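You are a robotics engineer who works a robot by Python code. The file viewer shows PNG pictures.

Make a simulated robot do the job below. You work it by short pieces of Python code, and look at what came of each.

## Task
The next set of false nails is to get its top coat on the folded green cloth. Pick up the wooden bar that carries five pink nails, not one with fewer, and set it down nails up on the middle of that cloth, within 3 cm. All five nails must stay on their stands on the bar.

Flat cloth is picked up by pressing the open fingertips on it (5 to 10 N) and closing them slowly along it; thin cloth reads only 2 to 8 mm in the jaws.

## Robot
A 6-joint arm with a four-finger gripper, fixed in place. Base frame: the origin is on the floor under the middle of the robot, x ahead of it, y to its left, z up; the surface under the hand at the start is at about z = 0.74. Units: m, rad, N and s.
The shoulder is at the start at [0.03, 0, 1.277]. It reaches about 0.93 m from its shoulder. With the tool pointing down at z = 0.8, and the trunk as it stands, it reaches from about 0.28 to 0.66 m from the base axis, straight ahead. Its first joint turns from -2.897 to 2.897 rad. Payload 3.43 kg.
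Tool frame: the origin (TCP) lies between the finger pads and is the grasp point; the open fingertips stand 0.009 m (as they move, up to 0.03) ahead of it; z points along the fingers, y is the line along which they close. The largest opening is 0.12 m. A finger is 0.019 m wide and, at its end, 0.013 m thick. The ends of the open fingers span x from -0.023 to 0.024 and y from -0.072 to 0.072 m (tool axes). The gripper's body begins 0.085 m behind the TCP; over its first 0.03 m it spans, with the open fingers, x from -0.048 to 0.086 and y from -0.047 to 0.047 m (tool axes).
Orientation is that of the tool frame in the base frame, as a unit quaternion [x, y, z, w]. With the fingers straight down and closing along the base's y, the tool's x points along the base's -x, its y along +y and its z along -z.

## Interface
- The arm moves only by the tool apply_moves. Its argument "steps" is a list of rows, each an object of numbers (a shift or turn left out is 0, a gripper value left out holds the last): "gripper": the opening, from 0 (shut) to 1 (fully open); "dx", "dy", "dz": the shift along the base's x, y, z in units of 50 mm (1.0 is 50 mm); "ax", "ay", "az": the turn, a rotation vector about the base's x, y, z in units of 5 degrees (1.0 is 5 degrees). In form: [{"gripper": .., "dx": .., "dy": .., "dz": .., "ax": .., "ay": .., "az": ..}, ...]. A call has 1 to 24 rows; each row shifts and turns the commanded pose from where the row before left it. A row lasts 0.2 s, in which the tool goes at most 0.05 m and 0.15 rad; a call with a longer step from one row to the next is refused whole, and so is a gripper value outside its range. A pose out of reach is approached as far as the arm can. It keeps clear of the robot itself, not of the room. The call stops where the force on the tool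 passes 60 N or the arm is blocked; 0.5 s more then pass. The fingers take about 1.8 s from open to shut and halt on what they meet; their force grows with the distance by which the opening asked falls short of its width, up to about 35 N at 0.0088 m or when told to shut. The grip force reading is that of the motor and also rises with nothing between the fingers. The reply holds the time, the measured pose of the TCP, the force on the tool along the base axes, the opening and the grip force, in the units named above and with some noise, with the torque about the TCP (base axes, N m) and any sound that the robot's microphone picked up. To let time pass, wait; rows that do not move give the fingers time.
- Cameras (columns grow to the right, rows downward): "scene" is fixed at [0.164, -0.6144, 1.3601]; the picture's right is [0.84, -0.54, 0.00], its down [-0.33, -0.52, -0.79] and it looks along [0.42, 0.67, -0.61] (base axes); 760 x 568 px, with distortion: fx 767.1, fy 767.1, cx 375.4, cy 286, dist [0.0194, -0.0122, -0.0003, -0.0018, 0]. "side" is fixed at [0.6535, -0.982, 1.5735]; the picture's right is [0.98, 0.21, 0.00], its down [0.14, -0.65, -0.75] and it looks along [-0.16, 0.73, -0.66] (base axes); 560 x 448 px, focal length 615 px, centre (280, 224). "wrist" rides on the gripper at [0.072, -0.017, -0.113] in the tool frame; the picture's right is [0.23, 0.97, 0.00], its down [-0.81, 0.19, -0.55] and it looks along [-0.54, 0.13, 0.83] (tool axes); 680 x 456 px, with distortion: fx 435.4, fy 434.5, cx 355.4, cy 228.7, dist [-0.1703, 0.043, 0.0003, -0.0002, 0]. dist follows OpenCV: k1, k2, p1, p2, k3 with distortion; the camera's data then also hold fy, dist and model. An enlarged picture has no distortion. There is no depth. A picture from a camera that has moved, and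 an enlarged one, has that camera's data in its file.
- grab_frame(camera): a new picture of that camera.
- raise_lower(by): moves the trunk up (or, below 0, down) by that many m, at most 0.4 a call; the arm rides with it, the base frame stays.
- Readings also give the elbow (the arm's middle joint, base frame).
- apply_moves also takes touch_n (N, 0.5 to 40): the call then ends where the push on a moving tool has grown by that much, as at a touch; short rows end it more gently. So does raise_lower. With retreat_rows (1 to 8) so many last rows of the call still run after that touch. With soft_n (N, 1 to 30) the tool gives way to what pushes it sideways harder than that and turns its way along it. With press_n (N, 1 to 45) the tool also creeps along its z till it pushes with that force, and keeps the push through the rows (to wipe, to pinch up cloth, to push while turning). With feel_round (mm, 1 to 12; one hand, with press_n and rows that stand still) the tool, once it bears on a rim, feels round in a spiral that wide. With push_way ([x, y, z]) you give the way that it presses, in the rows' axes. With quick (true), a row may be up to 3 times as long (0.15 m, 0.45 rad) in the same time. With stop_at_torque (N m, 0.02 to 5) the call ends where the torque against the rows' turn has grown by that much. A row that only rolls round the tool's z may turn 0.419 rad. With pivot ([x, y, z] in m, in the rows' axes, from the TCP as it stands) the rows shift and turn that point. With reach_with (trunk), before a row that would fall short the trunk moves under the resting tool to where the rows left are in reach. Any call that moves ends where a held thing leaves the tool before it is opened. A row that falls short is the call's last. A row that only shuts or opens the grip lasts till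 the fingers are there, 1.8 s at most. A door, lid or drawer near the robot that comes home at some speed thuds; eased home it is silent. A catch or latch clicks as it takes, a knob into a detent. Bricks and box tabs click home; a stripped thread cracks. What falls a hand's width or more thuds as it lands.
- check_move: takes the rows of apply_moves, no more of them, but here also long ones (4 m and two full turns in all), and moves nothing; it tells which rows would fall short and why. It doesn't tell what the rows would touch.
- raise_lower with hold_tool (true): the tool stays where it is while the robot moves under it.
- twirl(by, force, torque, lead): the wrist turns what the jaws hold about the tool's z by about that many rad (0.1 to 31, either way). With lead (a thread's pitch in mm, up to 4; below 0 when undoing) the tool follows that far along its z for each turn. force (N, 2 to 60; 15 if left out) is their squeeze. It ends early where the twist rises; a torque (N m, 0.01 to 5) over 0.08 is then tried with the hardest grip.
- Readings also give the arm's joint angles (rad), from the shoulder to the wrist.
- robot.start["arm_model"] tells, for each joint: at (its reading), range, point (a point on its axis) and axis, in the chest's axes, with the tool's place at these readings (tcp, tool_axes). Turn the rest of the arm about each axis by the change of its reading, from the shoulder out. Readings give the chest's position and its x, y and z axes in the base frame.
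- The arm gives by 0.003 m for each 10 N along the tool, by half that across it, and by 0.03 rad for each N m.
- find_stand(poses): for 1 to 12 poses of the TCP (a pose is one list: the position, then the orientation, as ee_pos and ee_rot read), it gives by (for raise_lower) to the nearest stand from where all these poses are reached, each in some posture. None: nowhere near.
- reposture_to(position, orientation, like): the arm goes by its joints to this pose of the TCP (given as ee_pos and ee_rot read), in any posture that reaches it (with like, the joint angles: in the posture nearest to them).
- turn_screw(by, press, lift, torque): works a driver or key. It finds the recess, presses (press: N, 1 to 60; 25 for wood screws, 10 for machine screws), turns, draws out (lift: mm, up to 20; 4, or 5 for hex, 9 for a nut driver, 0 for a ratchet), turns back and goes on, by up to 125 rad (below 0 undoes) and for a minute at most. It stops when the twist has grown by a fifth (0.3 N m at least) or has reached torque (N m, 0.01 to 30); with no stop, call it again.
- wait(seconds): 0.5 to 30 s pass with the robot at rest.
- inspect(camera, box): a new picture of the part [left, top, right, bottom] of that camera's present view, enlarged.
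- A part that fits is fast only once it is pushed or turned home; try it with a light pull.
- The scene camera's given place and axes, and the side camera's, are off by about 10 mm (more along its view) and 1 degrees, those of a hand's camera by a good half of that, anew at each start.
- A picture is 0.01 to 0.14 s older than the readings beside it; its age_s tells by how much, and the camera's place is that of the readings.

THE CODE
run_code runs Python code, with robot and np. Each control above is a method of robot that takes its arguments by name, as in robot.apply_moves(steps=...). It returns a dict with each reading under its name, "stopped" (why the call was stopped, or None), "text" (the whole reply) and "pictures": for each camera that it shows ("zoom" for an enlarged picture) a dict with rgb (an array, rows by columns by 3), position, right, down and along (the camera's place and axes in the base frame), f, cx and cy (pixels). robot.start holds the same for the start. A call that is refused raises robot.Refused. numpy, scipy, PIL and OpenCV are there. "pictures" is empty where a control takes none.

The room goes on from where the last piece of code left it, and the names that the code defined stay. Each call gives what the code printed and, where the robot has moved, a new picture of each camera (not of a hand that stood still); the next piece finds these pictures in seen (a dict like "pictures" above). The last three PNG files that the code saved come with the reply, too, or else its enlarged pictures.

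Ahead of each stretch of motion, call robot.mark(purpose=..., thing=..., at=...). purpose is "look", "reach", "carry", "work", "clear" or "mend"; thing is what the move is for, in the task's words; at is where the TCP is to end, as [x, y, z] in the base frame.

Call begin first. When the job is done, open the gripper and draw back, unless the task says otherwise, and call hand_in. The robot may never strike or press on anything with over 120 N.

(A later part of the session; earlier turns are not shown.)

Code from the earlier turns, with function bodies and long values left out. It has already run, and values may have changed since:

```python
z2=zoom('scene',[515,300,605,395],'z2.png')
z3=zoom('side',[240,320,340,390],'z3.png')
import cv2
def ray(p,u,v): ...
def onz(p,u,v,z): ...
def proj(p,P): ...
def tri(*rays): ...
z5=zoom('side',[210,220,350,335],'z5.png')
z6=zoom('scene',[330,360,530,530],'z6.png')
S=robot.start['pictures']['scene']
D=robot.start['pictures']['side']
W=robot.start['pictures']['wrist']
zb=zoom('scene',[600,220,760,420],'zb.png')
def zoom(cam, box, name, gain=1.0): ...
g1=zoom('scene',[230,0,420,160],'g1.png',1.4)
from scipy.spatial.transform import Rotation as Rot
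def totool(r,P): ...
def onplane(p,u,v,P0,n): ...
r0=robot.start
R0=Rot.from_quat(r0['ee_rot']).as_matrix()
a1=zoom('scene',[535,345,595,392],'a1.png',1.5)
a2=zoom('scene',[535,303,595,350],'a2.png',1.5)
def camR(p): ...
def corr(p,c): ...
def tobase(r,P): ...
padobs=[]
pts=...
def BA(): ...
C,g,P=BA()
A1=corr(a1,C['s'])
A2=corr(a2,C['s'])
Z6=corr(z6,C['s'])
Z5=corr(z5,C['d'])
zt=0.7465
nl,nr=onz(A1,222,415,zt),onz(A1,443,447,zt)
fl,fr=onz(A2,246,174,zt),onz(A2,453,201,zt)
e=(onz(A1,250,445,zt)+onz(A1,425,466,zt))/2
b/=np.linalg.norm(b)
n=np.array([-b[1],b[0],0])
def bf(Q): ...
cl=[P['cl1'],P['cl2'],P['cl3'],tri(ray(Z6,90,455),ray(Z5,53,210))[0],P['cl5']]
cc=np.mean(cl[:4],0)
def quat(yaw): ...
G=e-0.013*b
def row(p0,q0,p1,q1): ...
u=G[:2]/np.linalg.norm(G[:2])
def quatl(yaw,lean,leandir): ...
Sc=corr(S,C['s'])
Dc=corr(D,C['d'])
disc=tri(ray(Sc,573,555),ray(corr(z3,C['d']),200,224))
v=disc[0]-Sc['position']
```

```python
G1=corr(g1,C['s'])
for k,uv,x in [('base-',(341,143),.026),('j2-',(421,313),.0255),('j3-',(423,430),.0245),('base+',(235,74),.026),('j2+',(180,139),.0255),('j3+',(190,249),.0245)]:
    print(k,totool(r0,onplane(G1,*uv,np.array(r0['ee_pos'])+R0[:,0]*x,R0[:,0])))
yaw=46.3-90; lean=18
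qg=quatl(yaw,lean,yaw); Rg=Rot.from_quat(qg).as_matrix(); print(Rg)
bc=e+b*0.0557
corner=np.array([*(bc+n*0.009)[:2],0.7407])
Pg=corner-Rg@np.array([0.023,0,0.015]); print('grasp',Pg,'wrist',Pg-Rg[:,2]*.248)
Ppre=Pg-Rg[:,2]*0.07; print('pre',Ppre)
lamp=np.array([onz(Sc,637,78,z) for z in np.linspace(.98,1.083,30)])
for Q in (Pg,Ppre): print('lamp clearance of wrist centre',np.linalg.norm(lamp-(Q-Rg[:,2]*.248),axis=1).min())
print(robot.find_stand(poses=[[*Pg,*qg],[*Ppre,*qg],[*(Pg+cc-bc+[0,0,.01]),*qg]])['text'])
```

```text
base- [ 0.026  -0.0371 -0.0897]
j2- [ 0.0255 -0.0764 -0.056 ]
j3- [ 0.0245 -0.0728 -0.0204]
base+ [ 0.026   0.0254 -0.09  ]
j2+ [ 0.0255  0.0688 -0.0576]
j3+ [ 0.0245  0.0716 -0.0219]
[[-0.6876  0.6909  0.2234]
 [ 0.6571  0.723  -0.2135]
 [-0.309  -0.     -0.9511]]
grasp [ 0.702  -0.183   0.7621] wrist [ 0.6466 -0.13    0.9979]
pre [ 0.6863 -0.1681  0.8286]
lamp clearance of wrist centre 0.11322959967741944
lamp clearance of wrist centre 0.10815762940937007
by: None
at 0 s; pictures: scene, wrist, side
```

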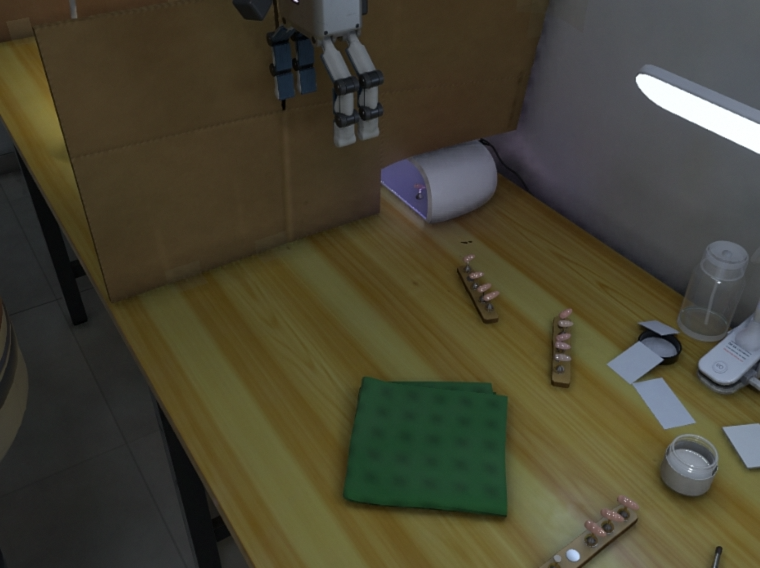

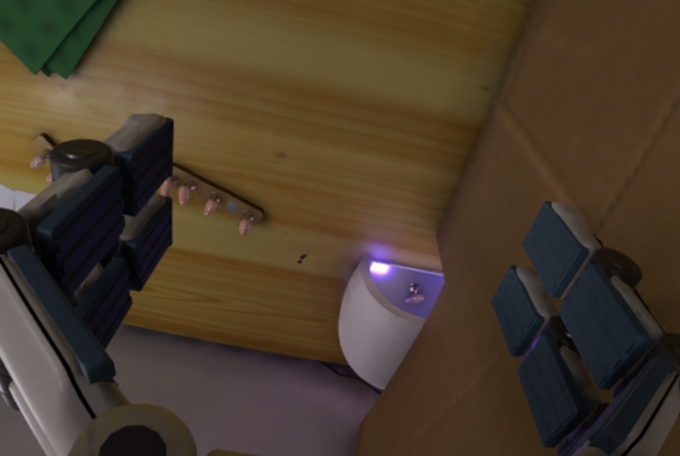

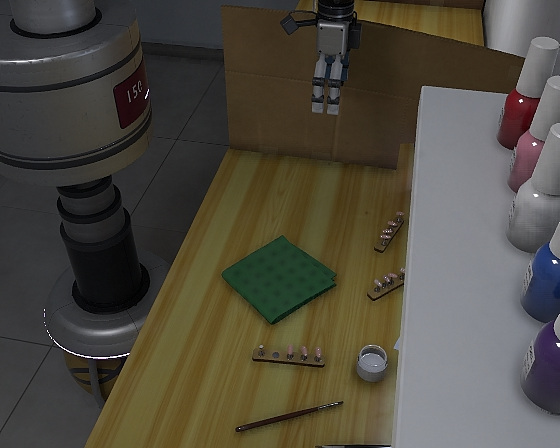

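```python
print(robot.check_move(steps=[row(r0['ee_pos'],r0['ee_rot'],Ppre,qg),row(Ppre,qg,Pg,qg)])['text'])
wc=Pg-Rg[:,2]*.248
for dz in (-.1,-.13,-.16,-.18):
    d=np.hypot(np.linalg.norm(wc[:2])-.03,1.2766+dz-wc[2]);print(dz,d,np.degrees(np.arccos((d*d-.3556**2-.3285**2)/(2*.3556*.3285))))
print('table edge',onz(Dc,228,150,.74),onz(Dc,85,447,.74))
```

```text
would fall short: row 2 (row 2: the arm is stretched; short by 0.006 m and 0.0 rad; the last pose is in reach with the trunk moved by -0.05 m; with reach_with the robot looks for a place from which the rows are in reach)
-0.1 0.6543904557415862 33.92279081286421
-0.13 0.6468438635753266 38.02347521504359
-0.16 0.6406146260619022 41.111535033209215
-0.18 0.6372130799902658 42.70745251713775
table edge [0.2819 0.1808 0.74  ] [ 0.2831 -0.5904  0.74  ]
at 0 s; pictures: scene, wrist, side
```

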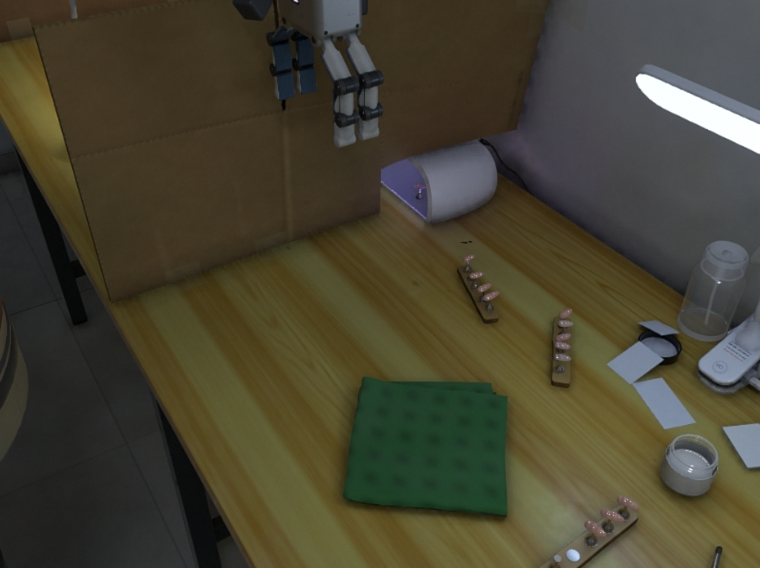

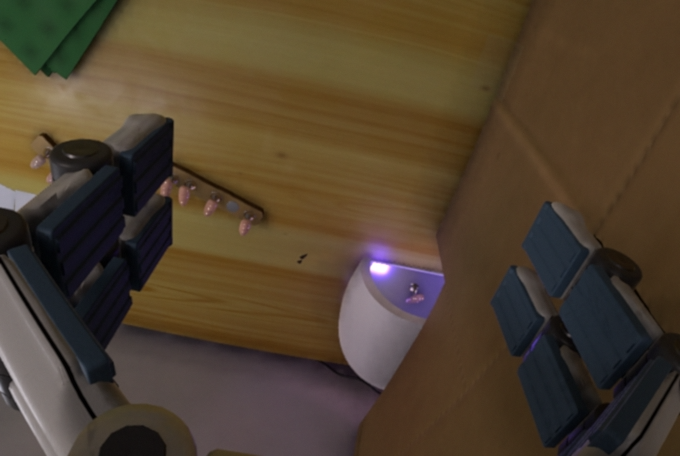

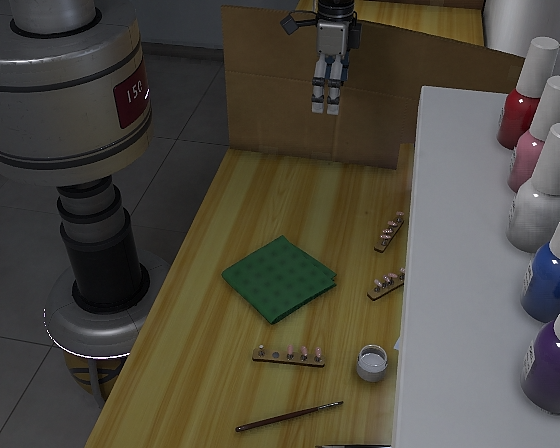

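```python
robot.mark(purpose='reach',thing='wooden bar with five pink nails',at=[float(v) for v in Pg])
r1=robot.raise_lower(by=-0.13);print(r1['text'])
print(robot.check_move(steps=[row(r1['ee_pos'],r1['ee_rot'],Ppre,qg),row(Ppre,qg,Pg,qg)])['text'])
```

```text
time_s: 2.2
ee_pos: [0.531, 0.065, 0.8585]
ee_rot: [-0.001, 1.0, -0.001, 0.0]
ft_force: [-0.1, 0.0, -0.7]
wrist_torque: [-0.03, -0.01, 0.04]
opening: 0.1195
grasp_force: 0.1
joint angles: [-0.129, 0.845, 0.0, 1.689, 0.0, 0.607, 0.129]
elbow: [0.3176, 0.0343, 1.3545]
trunk travel left (down, up): [-0.058, 0.382]
chest position: [0.0011, -0.0, 1.1481]
chest axes: [[1.0, 0.0, 0.0], [0.0, 1.0, 0.0], [0.0, 0.0, 1.0]]
every row is in reach
at 2 s; pictures: scene, wrist, side
```

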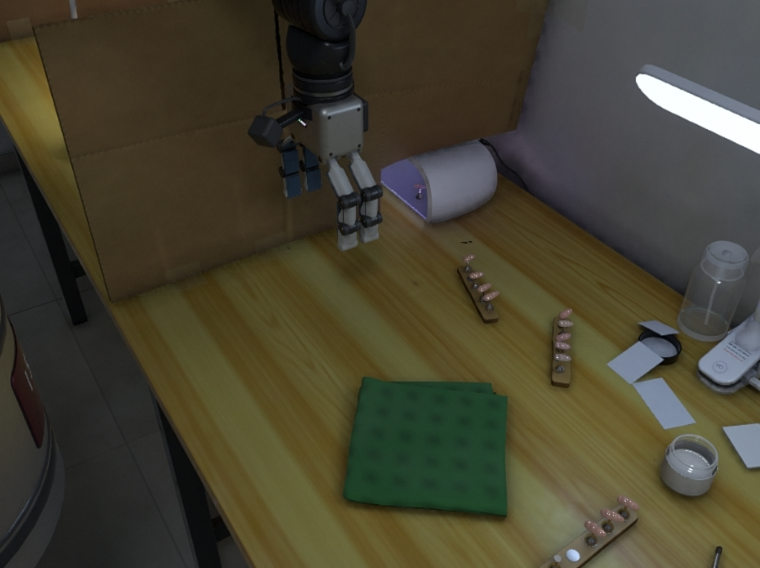

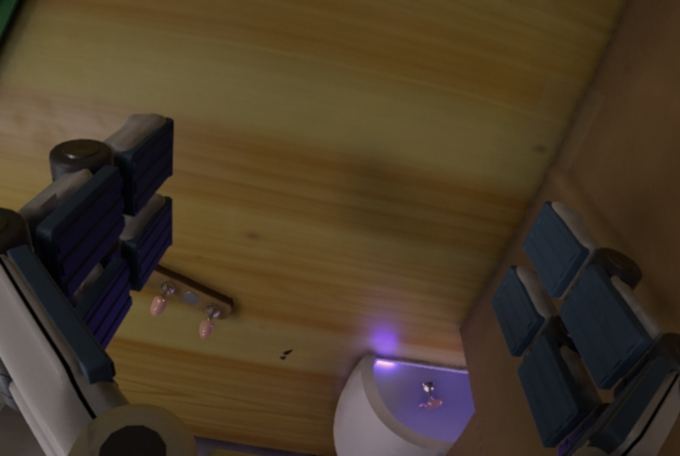

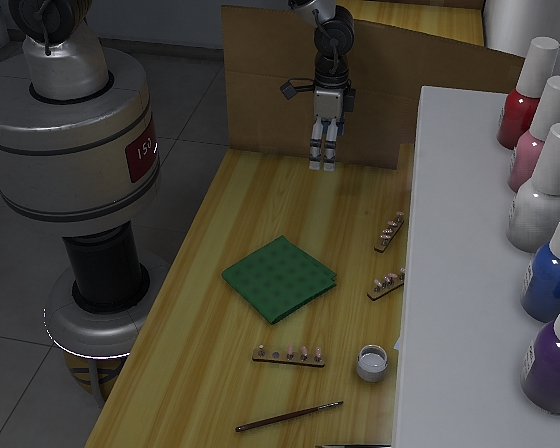

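```python
w4=zoom('wrist',[170,275,310,375],'w4.png',1.5)
lean=15
qg=quatl(yaw,lean,yaw); Rg=Rot.from_quat(qg).as_matrix()
Pg=corner-Rg@np.array([0.023,0,0.015]); Ppre=Pg-Rg[:,2]*0.05
for Q in (Pg,Ppre): print(Q,'lamp clearance',np.linalg.norm(lamp-(Q-Rg[:,2]*.248),axis=1).min())
from scipy.spatial.transform import Slerp
def path(ctrl,q0,q1,N,qpow=1.0):
    ctrl=np.array(ctrl,float); sl=Slerp([0,1],Rot.from_quat([q0,q1]))
    def bez(t):
        c=ctrl.copy()
        while len(c)>1: c=c[:-1]*(1-t)+c[1:]*t
        return c[0]
    ts=[(1-np.cos(np.pi*i/N))/2*.7+.3*i/N for i in range(N+1)]
    ts=np.clip(ts,0,1)
    ps=[bez(t) for t in ts]; qs=[sl(t**qpow).as_quat() for t in ts]
    return [{k:float(v) for k,v in row(ps[i],qs[i],ps[i+1],qs[i+1]).items()} for i in range(N)]
rows=path([r1['ee_pos'],Pg-Rg[:,2]*0.09+np.array([-.03,.04,0]),Ppre],r1['ee_rot'],qg,12)
print(max(np.linalg.norm([r['dx'],r['dy'],r['dz']]) for r in rows),max(np.linalg.norm([r['ax'],r['ay'],r['az']]) for r in rows))
chk=robot.check_move(steps=rows+[row(Ppre,qg,Pg,qg)])['text'];print(chk)
if chk.startswith('every'):
    robot.mark(purpose='reach',thing='wooden bar with five pink nails',at=[float(v) for v in Pg])
    r2=robot.apply_moves(steps=rows);print(r2['text'],Ppre,qg)
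```

```text
[ 0.7028 -0.1838  0.7611] lamp clearance 0.10111588339619483
[ 0.6934 -0.1748  0.8094] lamp clearance 0.08935357413715722
0.7650613385242715 1.0674939321013124
every row is in reach
time_s: 4.9
ee_pos: [0.6944, -0.1747, 0.8123]
ee_rot: [0.37, 0.92, -0.049, 0.12]
ft_force: [-0.1, -0.7, 0.1]
wrist_torque: [-0.01, 0.01, 0.03]
opening: 0.1195
grasp_force: 0.0
joint angles: [0.208, 1.269, 0.0, 0.946, -0.208, 0.714, 0.698]
elbow: [0.3693, -0.0711, 1.2146]
joints allow a turn about the tool's z of: [2.269, -3.665]
trunk travel left (down, up): [-0.058, 0.382]
chest position: [0.0013, -0.0001, 1.148]
chest axes: [[1.0, 0.0, -0.0002], [0.0, 1.0, 0.0001], [0.0002, -0.0001, 1.0]] [ 0.6934 -0.1748  0.8094] [ 0.369   0.9202 -0.0486  0.1211]
at 5 s; pictures: scene, wrist, side, w4.png
```

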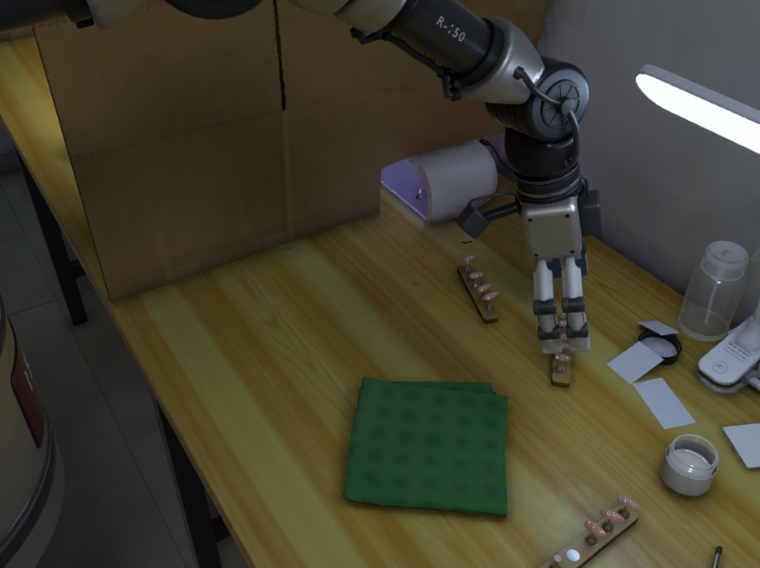

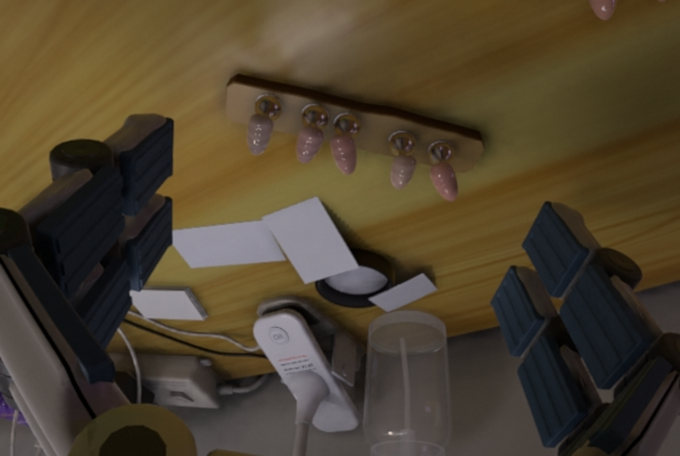

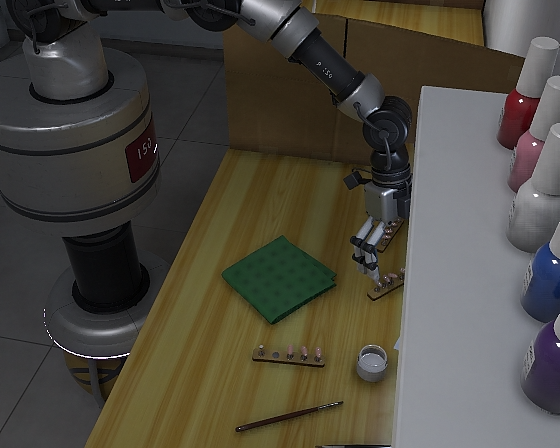

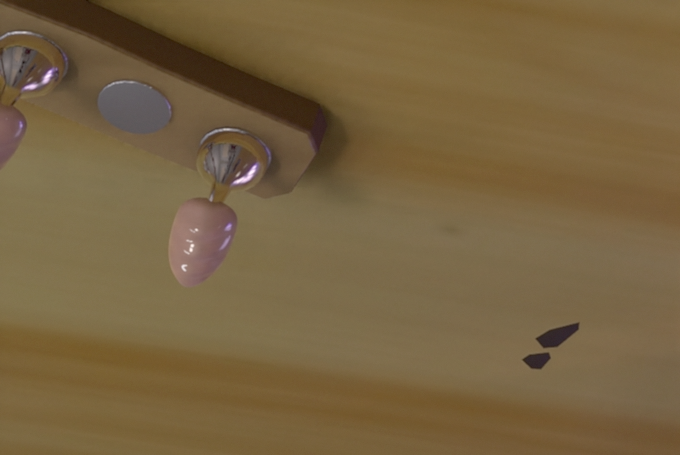

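```python
w5=zoom('wrist',[200,60,340,170],'w5.png',1.7)
w6=zoom('wrist',[375,105,515,210],'w6.png',1.7)
s5=zoom('scene',[510,290,630,395],'s5.png',1.5)
for p in (w5,w6,seen['wrist']): print(p['position'],p['along'])
```

```text
[ 0.6117 -0.1171  0.9026] [ 0.6188 -0.4145 -0.6672]
[ 0.6117 -0.1171  0.9026] [ 0.6188 -0.4145 -0.6672]
[ 0.6117 -0.1171  0.9026] [ 0.6188 -0.4145 -0.6672]
at 5 s; pictures: w5.png, w6.png, s5.png
```

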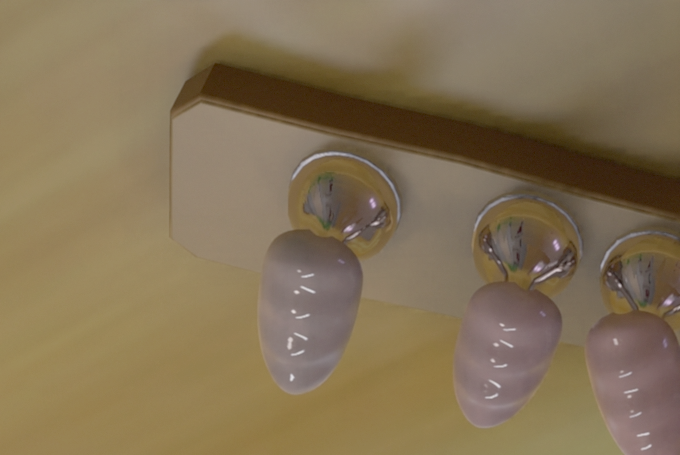

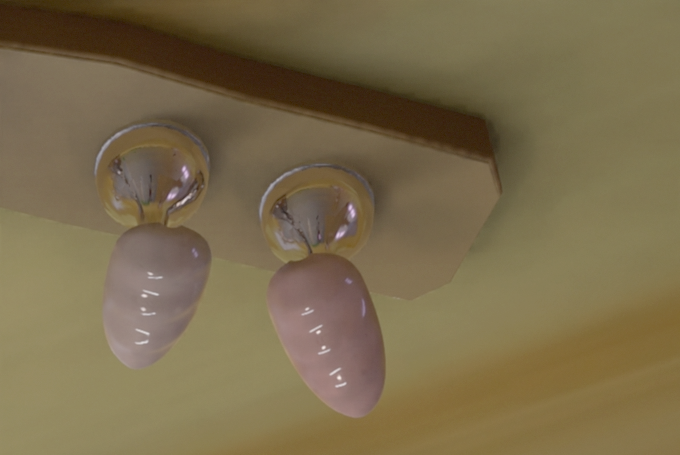

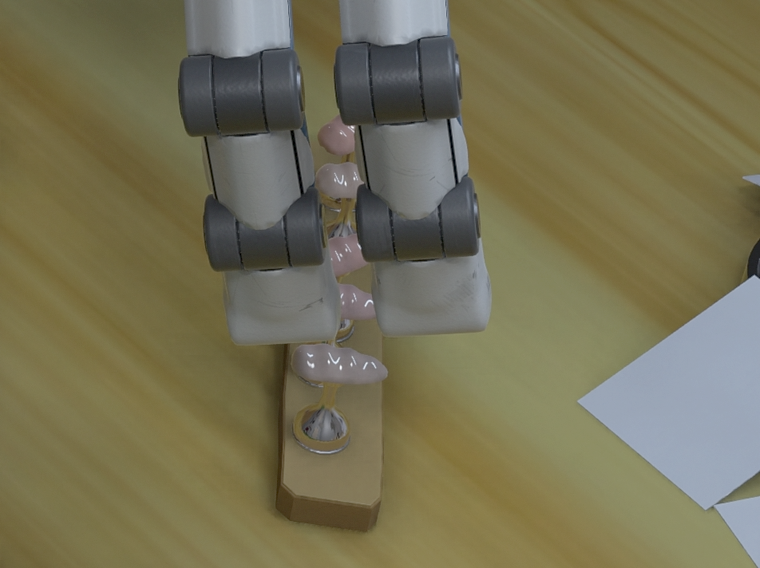

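```python
for k,uv in dict(tL=(202,97),tEL=(170,115),tER=(169,236),tR=(196,257),bL=(216,63),bEL=(186,80),n1=(310,305),n2=(506,350)).items(): pts[k].append(('w',w5,uv))
for k,uv in dict(speck=(579,323),speck2=(537,360),disc=(135,107),b1n5=(202,241)).items(): pts[k].append(('w',w4,uv))
pts['fL']=[('s',a2,(246,174)),('w',w6,(491,158))];pts['fR']=[('s',a2,(453,201)),('w',w6,(410,300))]
pts['n4']=[('s',a2,(385,246)),('w',w6,(157,292))];pts['n5']=[('s',a2,(384,126)),('w',w6,(327,333))]
W2=seen['wrist']
pts['pap1']=[('s',zb,(314,410)),('w',W2,(317.5,197))]
pts['pap2']=[('s',zb,(475,396)),('w',W2,(305,283))]
C,g,P=BA()
W5=corr(w5,C['w']);W6=corr(w6,C['w'])
zt=np.mean([P[k][2] for k in ('tL','tEL','tER','tR','fL','fR')]);print('top',zt)
E0=[onz(W5,170,115,zt),onz(W5,169,236,zt)];E1=[onz(W6,501,193,zt),onz(W6,450,283,zt)]
e0,e1=np.mean(E0,0),np.mean(E1,0);L=np.linalg.norm(e1-e0);b=(e1-e0)/L;n=np.array([-b[1],b[0],0]);bc=(e0+e1)/2
print(E0,E1,L,np.degrees(np.arctan2(b[1],b[0])),bc)
for Q in E0+E1: print(totool(r2,Q))
rr=robot.grab_frame(camera='wrist');print(rr['text'])
```

```text
rms 0.5533406605858221 max 2.033460109529835
{'s': array([ 0.0089,  0.0019,  0.0066, -0.011 , -0.0076, -0.0016]), 'd': array([ 0.0025, -0.0003, -0.0052,  0.0005,  0.0032, -0.0007]), 'w': array([ 0.0025, -0.0026, -0.0007,  0.0028, -0.0047, -0.0076])} [ 0.0231  0.0045  0.0088 -0.0181  0.7381  0.0003] [0.0002 0.0002 0.0007 0.0008 0.0013 0.0003]
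speck [0.7339 0.0611 0.738 ] [0.0013 0.0005 0.0013]
speck2 [0.746  0.0549 0.7381] [0.0013 0.0005 0.0013]
disc [ 0.6893 -0.0191  0.746 ] [0.0009 0.0005 0.0013]
b1n5 [ 0.6973 -0.0023  0.7648] [0.001  0.0004 0.0012]
b1n3 [ 0.6837 -0.0359  0.7648] [0.0009 0.0005 0.0013]
tL [ 0.6552 -0.2103  0.7449] [0.0005 0.0007 0.0013]
tEL [ 0.6553 -0.2145  0.7445] [0.0005 0.0008 0.0013]
tER [ 0.6661 -0.2251  0.7449] [0.0006 0.0008 0.0013]
tR [ 0.6695 -0.2242  0.7449] [0.0006 0.0008 0.0013]
bL [ 0.655  -0.2103  0.7382] [0.0005 0.0007 0.0013]
bEL [ 0.655  -0.2144  0.7381] [0.0005 0.0007 0.0013]
bER [ 0.6659 -0.2253  0.7383] [0.0007 0.001  0.0014]
n1 [ 0.6716 -0.2042  0.765 ] [0.0006 0.0007 0.0012]
n2 [ 0.6852 -0.1898  0.765 ] [0.0007 0.0007 0.0013]
n3 [ 0.6954 -0.1802  0.7657] [0.0008 0.0011 0.0015]
b1ER [ 0.6713 -0.0967  0.7439] [0.0009 0.0012 0.0016]
cl1 [ 0.4759 -0.108   0.758 ] [0.001  0.0022 0.0026]
cl2 [ 0.594  -0.2077  0.7501] [0.0008 0.0009 0.0015]
cl5 [ 0.5939 -0.1797  0.746 ] [0.0007 0.0009 0.0015]
cl3 [ 0.5003 -0.3197  0.7444] [0.001  0.0018 0.0027]
fL [ 0.7295 -0.1325  0.7444] [0.0014 0.0005 0.0018]
fR [ 0.7442 -0.1465  0.7442] [0.0013 0.0006 0.0017]
n4 [ 0.715  -0.1636  0.7644] [0.0011 0.0006 0.0015]
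n5 [ 0.7267 -0.1508  0.7651] [0.0012 0.0006 0.0016]
pap1 [ 0.7305 -0.2209  0.7378] [0.001  0.0009 0.0015]
pap2 [ 0.7759 -0.2588  0.7528] [0.0011 0.001  0.0013]
top 0.7446259882312591
[array([ 0.6552, -0.2147,  0.7446]), array([ 0.666 , -0.2252,  0.7446])] [array([ 0.7345, -0.1331,  0.7446]), array([ 0.7437, -0.1418,  0.7446])] 0.11391901025194337 46.45188448863253 [ 0.6999 -0.1787  0.7446]
[ 0.0179 -0.0559  0.0653]
[ 0.0034 -0.056   0.0692]
[0.0173 0.0579 0.0654]
[0.005  0.058  0.0686]
taken
at 5 s; pictures: none, as the robot has not moved
```

```python
corner=np.array([*(bc+n*0.009)[:2],0.7395])
Pg=corner-Rg@np.array([0.023,0,0.0145]);print(Pg)
P3=Pg-Rg[:,2]*0.007
robot.mark(purpose='reach',thing='wooden bar with five pink nails',at=[float(v) for v in Pg])
rows=path([r2['ee_pos'],P3],qg,qg,5)
r3=robot.apply_moves(steps=rows);print(r3['text'],P3)
w7=zoom('wrist',[120,95,260,215],'w7.png',1.9)
w8=zoom('wrist',[460,180,600,300],'w8.png',1.9)
d7=zoom('side',[335,245,425,315],'d7.png',1.5)
```

```text
[ 0.7067 -0.1853  0.7595]
time_s: 6.3
ee_pos: [0.7038, -0.1847, 0.7654]
ee_rot: [0.368, 0.921, -0.048, 0.12]
ft_force: [0.8, 0.2, 0.0]
wrist_torque: [0.04, -0.05, 0.01]
opening: 0.1195
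grasp_force: 0.1
joint angles: [0.22, 1.428, 0.0, 0.754, -0.197, 0.745, 0.672]
elbow: [0.3774, -0.0792, 1.1614]
joints allow a turn about the tool's z of: [2.269, -3.665]
trunk travel left (down, up): [-0.058, 0.382]
chest position: [0.0011, -0.0, 1.148]
chest axes: [[1.0, 0.0, 0.0], [0.0, 1.0, 0.0], [0.0, 0.0, 1.0]] [ 0.7054 -0.184   0.7662]
at 6 s; pictures: scene, wrist, side, w7.png, w8.png, d7.png
```

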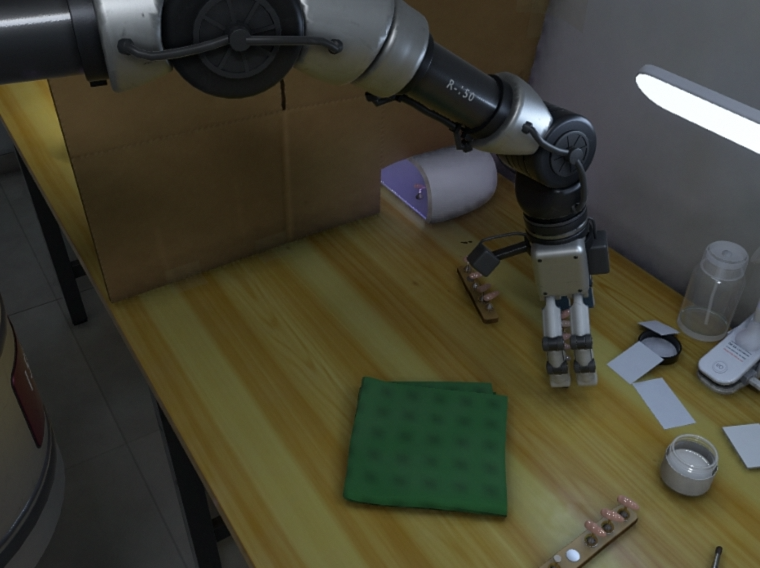

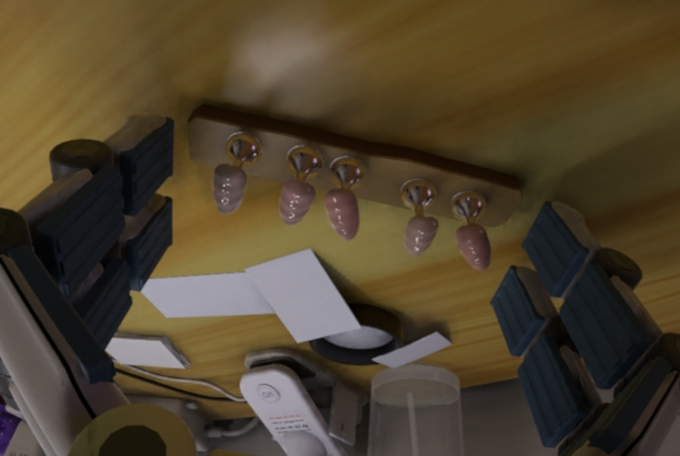

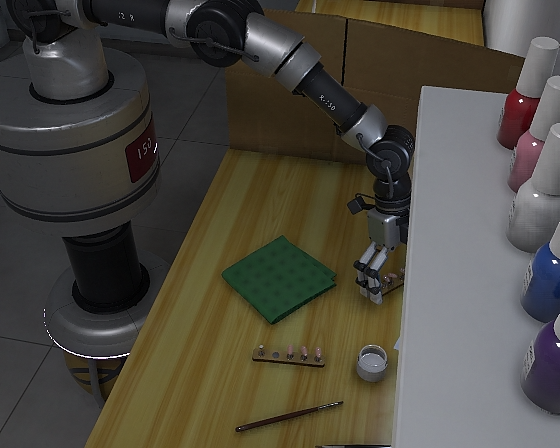

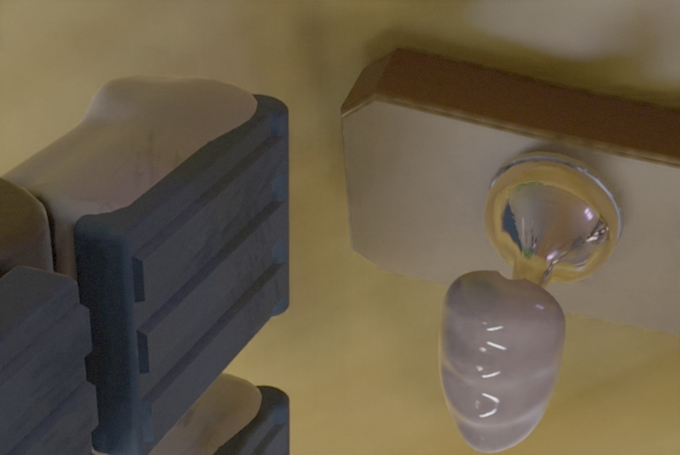

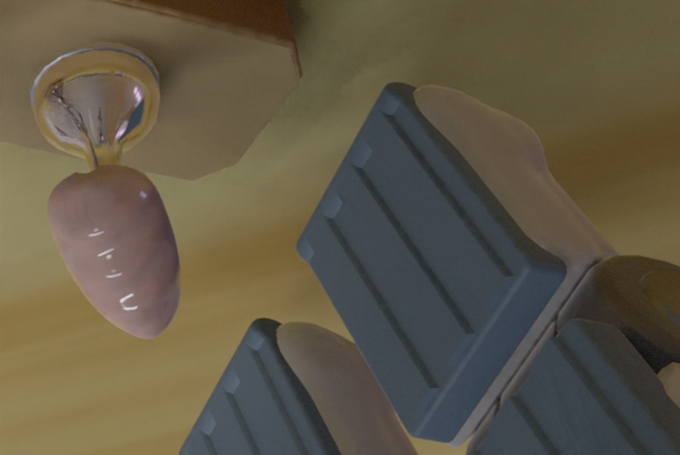

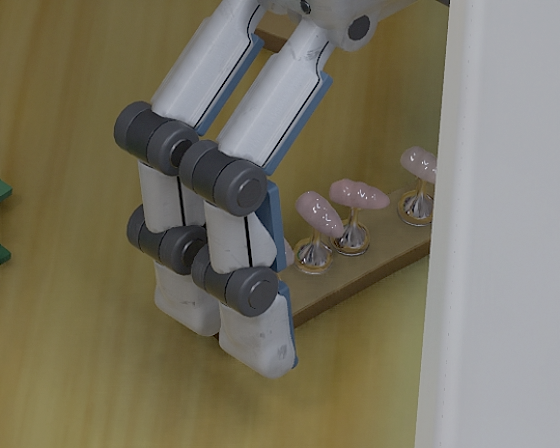

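```python
for k,uv in dict(tL=(375,95),tEL=(341,116),tER=(352,249),tR=(385,270),bL=(398,47),bEL=(363,69),n1=(502,355)).items(): pts[k].append(('w',w7,uv))
for k,uv in dict(fL=(294,42),fR=(191,180),n5=(115,247)).items(): pts[k].append(('w',w8,uv))
pts['fEL']=[('w',w6,(501,193)),('w',w8,(301,77))];pts['fER']=[('w',w6,(450,283)),('w',w8,(236,164))]
padobs.append(('d',d7,r3,-1,3,0,(298,365)));padobs.append(('d',d7,r3,-1,3,1,(290,290)))
C,g,P=BA()
for k in ('tEL','tER','fEL','fER','bL','bEL'): print(k,totool(r3,P[k]))
W7=corr(w7,C['w']);W8=corr(w8,C['w'])
for zt in (.7435,.745,.7465):
    print(zt,[totool(r3,Q) for Q in (onz(W7,341,116,zt),onz(W7,352,249,zt),onz(W8,301,77,zt),onz(W8,236,164,zt))])
print('low corner',tobase(r3,[.0233,-.06,.009]),tobase(r3,[.0233,.06,.009]))
print('cam in tool',totool(r0,W['position']),totool(r1,w4['position']),totool(r2,w5['position']),totool(r3,w7['position']))
am=robot.start['arm_model']
def fk(r):
    p=np.array(am['tcp']);R=np.array(am['tool_axes']).T
    for i in range(6,-1,-1):
        a=np.array(am['axis'][i])
        if not a.any(): continue
        M=Rot.from_rotvec(a*(r['joint angles'][i]-am['at'][i])).as_matrix();o=np.array(am['point'][i]);p=o+M@(p-o);R=M@R
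    return np.array(r['chest position'])+np.array(r['chest axes']).T@p
for r in (r0,r1,r2,r3): print(fk(r),r['ee_pos'])
```

```text
rms 0.7442864479711369 max 2.7592661263960845
{'s': array([ 0.0081,  0.0017,  0.0112, -0.0101, -0.0067, -0.0026]), 'd': array([-0.    , -0.002 ,  0.0023,  0.0004,  0.006 , -0.0007]), 'w': array([ 0.0029, -0.003 , -0.0007, -0.    , -0.007 , -0.0072])} [ 0.0232  0.0045  0.0089 -0.0179  0.7405  0.0002] [0.0002 0.0002 0.0007 0.0007 0.001  0.0003]
speck [0.7329 0.0606 0.7402] [0.0011 0.0005 0.0011]
speck2 [0.745  0.0544 0.7403] [0.0011 0.0005 0.0011]
disc [ 0.6886 -0.0192  0.7479] [0.0009 0.0004 0.0011]
b1n5 [ 0.6966 -0.0024  0.7666] [0.0009 0.0004 0.0011]
b1n3 [ 0.683  -0.0359  0.7668] [0.0008 0.0005 0.0011]
tL [ 0.6545 -0.2094  0.7473] [0.0004 0.0005 0.0009]
tEL [ 0.6545 -0.2136  0.7469] [0.0004 0.0005 0.0009]
tER [ 0.6653 -0.224   0.7473] [0.0005 0.0005 0.0009]
tR [ 0.6686 -0.2232  0.7472] [0.0005 0.0006 0.001 ]
bL [ 0.6543 -0.2094  0.7406] [0.0005 0.0006 0.001 ]
bEL [ 0.6542 -0.2135  0.7405] [0.0004 0.0005 0.0009]
bER [ 0.665  -0.2243  0.7406] [0.0006 0.0008 0.0011]
n1 [ 0.6706 -0.2034  0.7672] [0.0005 0.0005 0.0009]
n2 [ 0.6842 -0.1887  0.7669] [0.0006 0.0006 0.001 ]
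n3 [ 0.6943 -0.1794  0.7678] [0.0007 0.0009 0.0013]
b1ER [ 0.6705 -0.0963  0.7459] [0.0008 0.0011 0.0014]
cl1 [ 0.4764 -0.1073  0.7596] [0.001  0.0022 0.0024]
cl2 [ 0.5935 -0.2067  0.7523] [0.0008 0.0008 0.0012]
cl5 [ 0.5935 -0.1788  0.7481] [0.0007 0.0008 0.0012]
cl3 [ 0.5004 -0.3181  0.7467] [0.001  0.0017 0.0025]
fL [ 0.727  -0.1331  0.7479] [0.0013 0.0007 0.0014]
fR [ 0.7417 -0.1467  0.7473] [0.0012 0.0007 0.0013]
n4 [ 0.7136 -0.1629  0.7665] [0.0008 0.0005 0.0012]
n5 [ 0.7247 -0.1507  0.7676] [0.0011 0.0006 0.0012]
pap1 [ 0.7292 -0.2198  0.74  ] [0.0008 0.0006 0.0011]
pap2 [ 0.7743 -0.2575  0.7548] [0.0008 0.0007 0.0011]
fEL [ 0.7347 -0.1339  0.7448] [0.0051 0.0009 0.0055]
fER [ 0.7431 -0.1425  0.7455] [0.0047 0.0011 0.0047]
tEL [ 0.02   -0.0549  0.0138]
tER [ 0.0054 -0.0551  0.0173]
fEL [0.0175 0.0581 0.0167]
fER [0.0056 0.0577 0.0191]
bL [ 0.0246 -0.052   0.0191]
bEL [ 0.0219 -0.055   0.0199]
0.7435 [array([ 0.0171, -0.0567,  0.0181]), array([ 0.0024, -0.0567,  0.022 ]), array([0.0162, 0.0586, 0.0184]), array([0.0038, 0.0586, 0.0216])]
0.745 [array([ 0.0179, -0.0561,  0.0164]), array([ 0.0033, -0.0562,  0.0202]), array([0.017 , 0.0577, 0.0166]), array([0.0048, 0.0576, 0.0198])]
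0.7465 [array([ 0.0187, -0.0556,  0.0146]), array([ 0.0043, -0.0556,  0.0184]), array([0.0178, 0.0567, 0.0148]), array([0.0057, 0.0566, 0.018 ])]
low corner [ 0.6478 -0.2142  0.7507] [ 0.7305 -0.1273  0.7507]
cam in tool [ 0.0724 -0.0181 -0.1127] [ 0.071  -0.0182 -0.1147] [ 0.073  -0.0158 -0.1128] [ 0.0709 -0.0164 -0.1124]
[0.531  0.0656 0.9888] [0.5329, 0.0654, 0.9895]
[0.5329 0.0651 0.8603] [0.531, 0.065, 0.8585]
[ 0.6959 -0.1746  0.8116] [0.6944, -0.1747, 0.8123]
[ 0.7057 -0.1845  0.765 ] [0.7038, -0.1847, 0.7654]
at 6 s; pictures: none, as the robot has not moved
```

```python
def sh(v,**k): return dict(dx=float(v[0]/.05),dy=float(v[1]/.05),dz=float(v[2]/.05),**k)
dv=Rg@np.array([-0.001,0.0006,0.005])
robot.mark(purpose='reach',thing='wooden bar with five pink nails',at=[float(v) for v in np.array(r3['ee_pos'])+dv])
r4=robot.apply_moves(steps=[sh(dv/2),sh(dv/2)],touch_n=4);print(r4['text'])
if r4['stopped'] is None:
    r5=robot.apply_moves(steps=[dict(gripper=0.895)]);print(r5['text'])
w9=zoom('wrist',[120,85,260,205],'w9.png',1.9)
w10=zoom('wrist',[455,165,595,285],'w10.png',1.9)
d9=zoom('side',[335,245,425,315],'d9.png',1.5)
```

```text
time_s: 7.1
ee_pos: [0.7069, -0.185, 0.7588]
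ee_rot: [0.368, 0.921, -0.049, 0.119]
ft_force: [-0.8, 0.2, 0.6]
wrist_torque: [-0.03, 0.03, -0.01]
opening: 0.1195
grasp_force: 0.1
joint angles: [0.22, 1.456, 0.0, 0.71, -0.194, 0.761, 0.667]
elbow: [0.3798, -0.0758, 1.1467]
joints allow a turn about the tool's z of: [2.269, -3.665]
trunk travel left (down, up): [-0.058, 0.382]
chest position: [0.0012, -0.0, 1.148]
chest axes: [[1.0, 0.0, -0.0001], [0.0, 1.0, 0.0], [0.0001, 0.0, 1.0]]
time_s: 8.2
ee_pos: [0.7061, -0.1846, 0.7599]
ee_rot: [0.368, 0.921, -0.049, 0.119]
ft_force: [0.1, -0.1, -1.1]
mean force: [0.05, 0.0, 0.76]
wrist_torque: [-0.02, 0.01, -0.01]
opening: 0.1133
grasp_force: 20.3
joint angles: [0.22, 1.454, 0.0, 0.712, -0.194, 0.761, 0.667]
elbow: [0.3772, -0.0769, 1.1528]
joints allow a turn about the tool's z of: [2.269, -3.665]
trunk travel left (down, up): [-0.058, 0.382]
chest position: [0.0011, -0.0, 1.148]
chest axes: [[1.0, 0.0, 0.0], [0.0, 1.0, 0.0], [0.0, 0.0, 1.0]]
at 8 s; pictures: scene, wrist, side, w9.png, w10.png, d9.png
```

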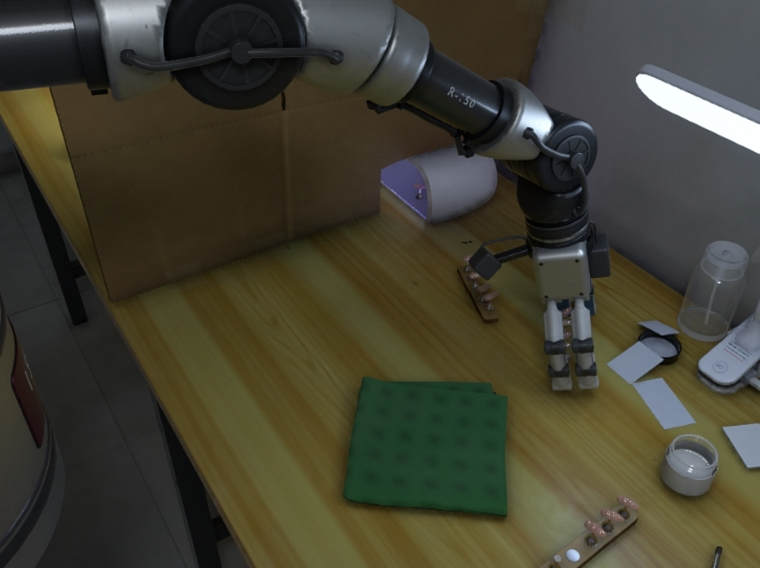

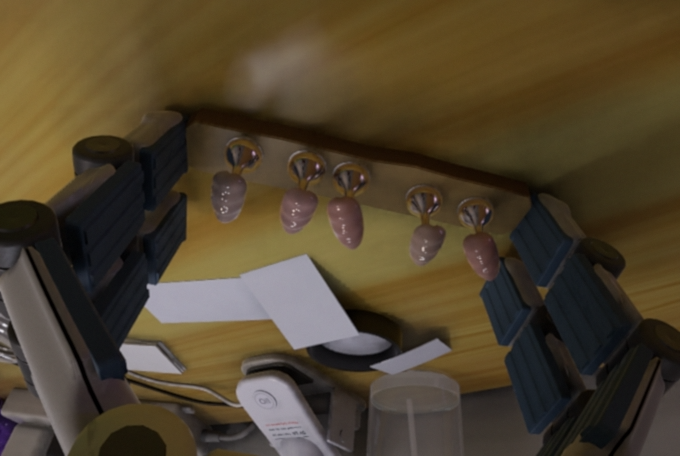

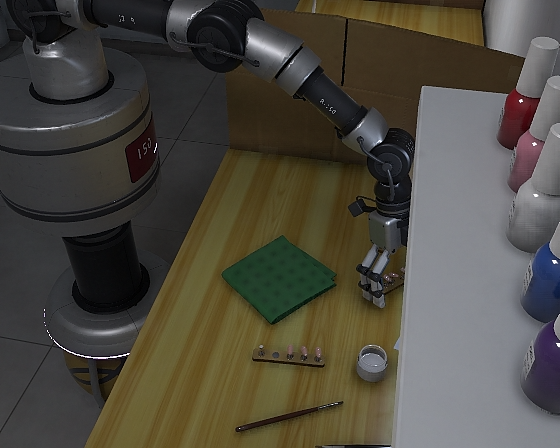

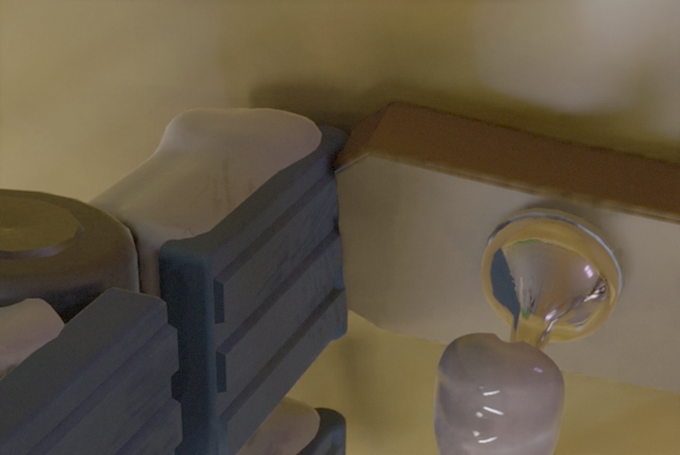

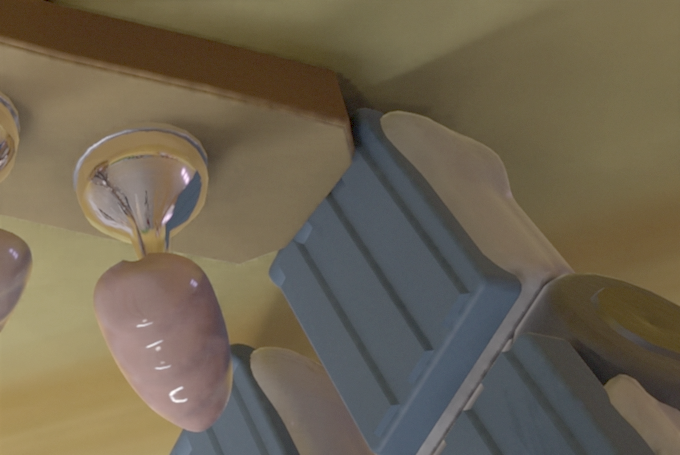

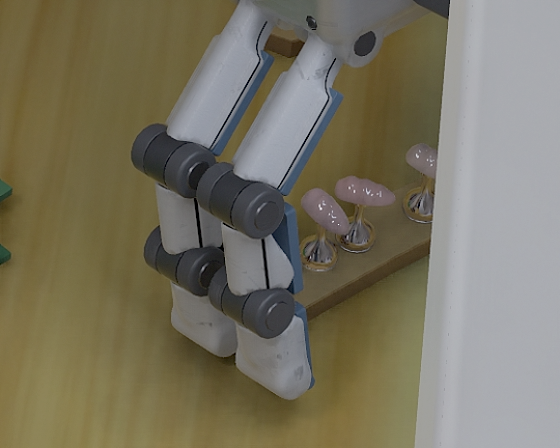

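```python
W9=corr(w9,C['w']);W10=corr(w10,C['w'])
R5=Rot.from_quat(r5['ee_rot']).as_matrix();T5=np.array(w9['position'])-R5@np.array([.072,-.017,-.113])
for p,s,L_ in [(W9,-1,[(335,172),(346,308),(345,130),(348,336)]),(W10,1,[(353,157),(284,246),(357,108),(269,273)])]:
    print([R5.T@(onplane(p,*uv,T5+R5[:,1]*s*.0567,R5[:,1])-T5) for uv in L_])
Z6=corr(z6,C['s']);Z5=corr(z5,C['d'])
cl=[P['cl1'],P['cl2'],P['cl3'],tri(ray(Z6,90,455),ray(Z5,53,210))[0],P['cl5']]
cc=np.mean(cl[:4],0);print(np.array(cl),cc)
poly=np.array([onz(Z6,*uv,z)[:2] for uv,z in [((162,55),.759),((240,70),.75),((585,76),.748),((590,107),.748),((640,121),.752),((637,520),.746),((90,460),.746)]],np.float32)
m=cv2.moments(poly);print('outline centroid',m['m10']/m['m00'],m['m01']/m['m00'])
for a_,b_ in [((413,131),(341,140)),((402,197),(326,196)),((393,268),(277,222)),((387,340),(229,249)),((381,413),(183,275)),((413,131),(373,172))]: print(tri(ray(Z6,*a_),ray(Z5,*b_)))
print(T5)
```

```text
[array([ 0.0179, -0.0567,  0.0146]), array([ 0.0029, -0.0567,  0.0182]), array([ 0.0209, -0.0567,  0.017 ]), array([-0.0005, -0.0567,  0.019 ])]
[array([0.0201, 0.0567, 0.0082]), array([0.0081, 0.0567, 0.0113]), array([0.0233, 0.0567, 0.0115]), array([0.0048, 0.0567, 0.0114])]
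[[ 0.4764 -0.1073  0.7596]
 [ 0.5935 -0.2067  0.7523]
 [ 0.5004 -0.3181  0.7467]
 [ 0.3839 -0.2194  0.7448]
 [ 0.5935 -0.1788  0.7481]] [ 0.4885 -0.2129  0.7508]
outline centroid 0.49277021703679597 -0.20890305664440895
(array([ 0.5152, -0.1882,  0.7821]), [np.float64(0.004518278105621437), np.float64(0.004518278105621254)])
(array([ 0.5109, -0.192 ,  0.7528]), [np.float64(0.00047796043223129436), np.float64(0.00047796043223124573)])
(array([ 0.4918, -0.2141,  0.7535]), [np.float64(0.0003058229821746592), np.float64(0.00030582298217469886)])
(array([ 0.4739, -0.2362,  0.7546]), [np.float64(0.00010899339827314987), np.float64(0.0001089933982733864)])
(array([ 0.4571, -0.257 ,  0.7554]), [np.float64(0.0003074655918797982), np.float64(0.00030746559187982183)])
(array([ 0.5299, -0.1715,  0.7529]), [np.float64(0.00048748232621741), np.float64(0.0004874823262174402)])
[ 0.707  -0.1849  0.7592]
at 8 s; pictures: none, as the robot has not moved
```

```python
Tg=np.array([0.7067,-0.1849,0.7593]); bc=np.array([0.699,-0.178,0.74])
target=np.array([0.490,-0.2115,0.7548])
Pp=Tg+target-bc;print(Pp)
robot.mark(purpose='carry',thing='wooden bar with five pink nails',at=[float(v) for v in Pp])
r6=robot.apply_moves(steps=[sh([0,0,.003]),sh([0,0,.006]),sh([-.001,0,.007])]);print(r6['text'])
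w11=zoom('wrist',[120,85,260,205],'w11.png',1.9)
w12=zoom('wrist',[455,165,595,285],'w12.png',1.9)
```

```text
[ 0.4977 -0.2184  0.7741]
time_s: 9.6
ee_pos: [0.7063, -0.1853, 0.7764]
ee_rot: [0.37, 0.92, -0.048, 0.121]
ft_force: [0.2, 0.6, 0.7]
wrist_torque: [0.0, -0.01, 0.0]
opening: 0.1138
grasp_force: 0.0
joint angles: [0.22, 1.407, 0.0, 0.763, -0.197, 0.757, 0.672]
elbow: [0.3782, -0.0767, 1.1684]
joints allow a turn about the tool's z of: [2.269, -3.665]
trunk travel left (down, up): [-0.058, 0.382]
chest position: [0.0011, -0.0, 1.148]
chest axes: [[1.0, 0.0, 0.0], [0.0, 1.0, 0.0], [0.0, 0.0, 1.0]]
at 10 s; pictures: scene, wrist, side, w11.png, w12.png
```

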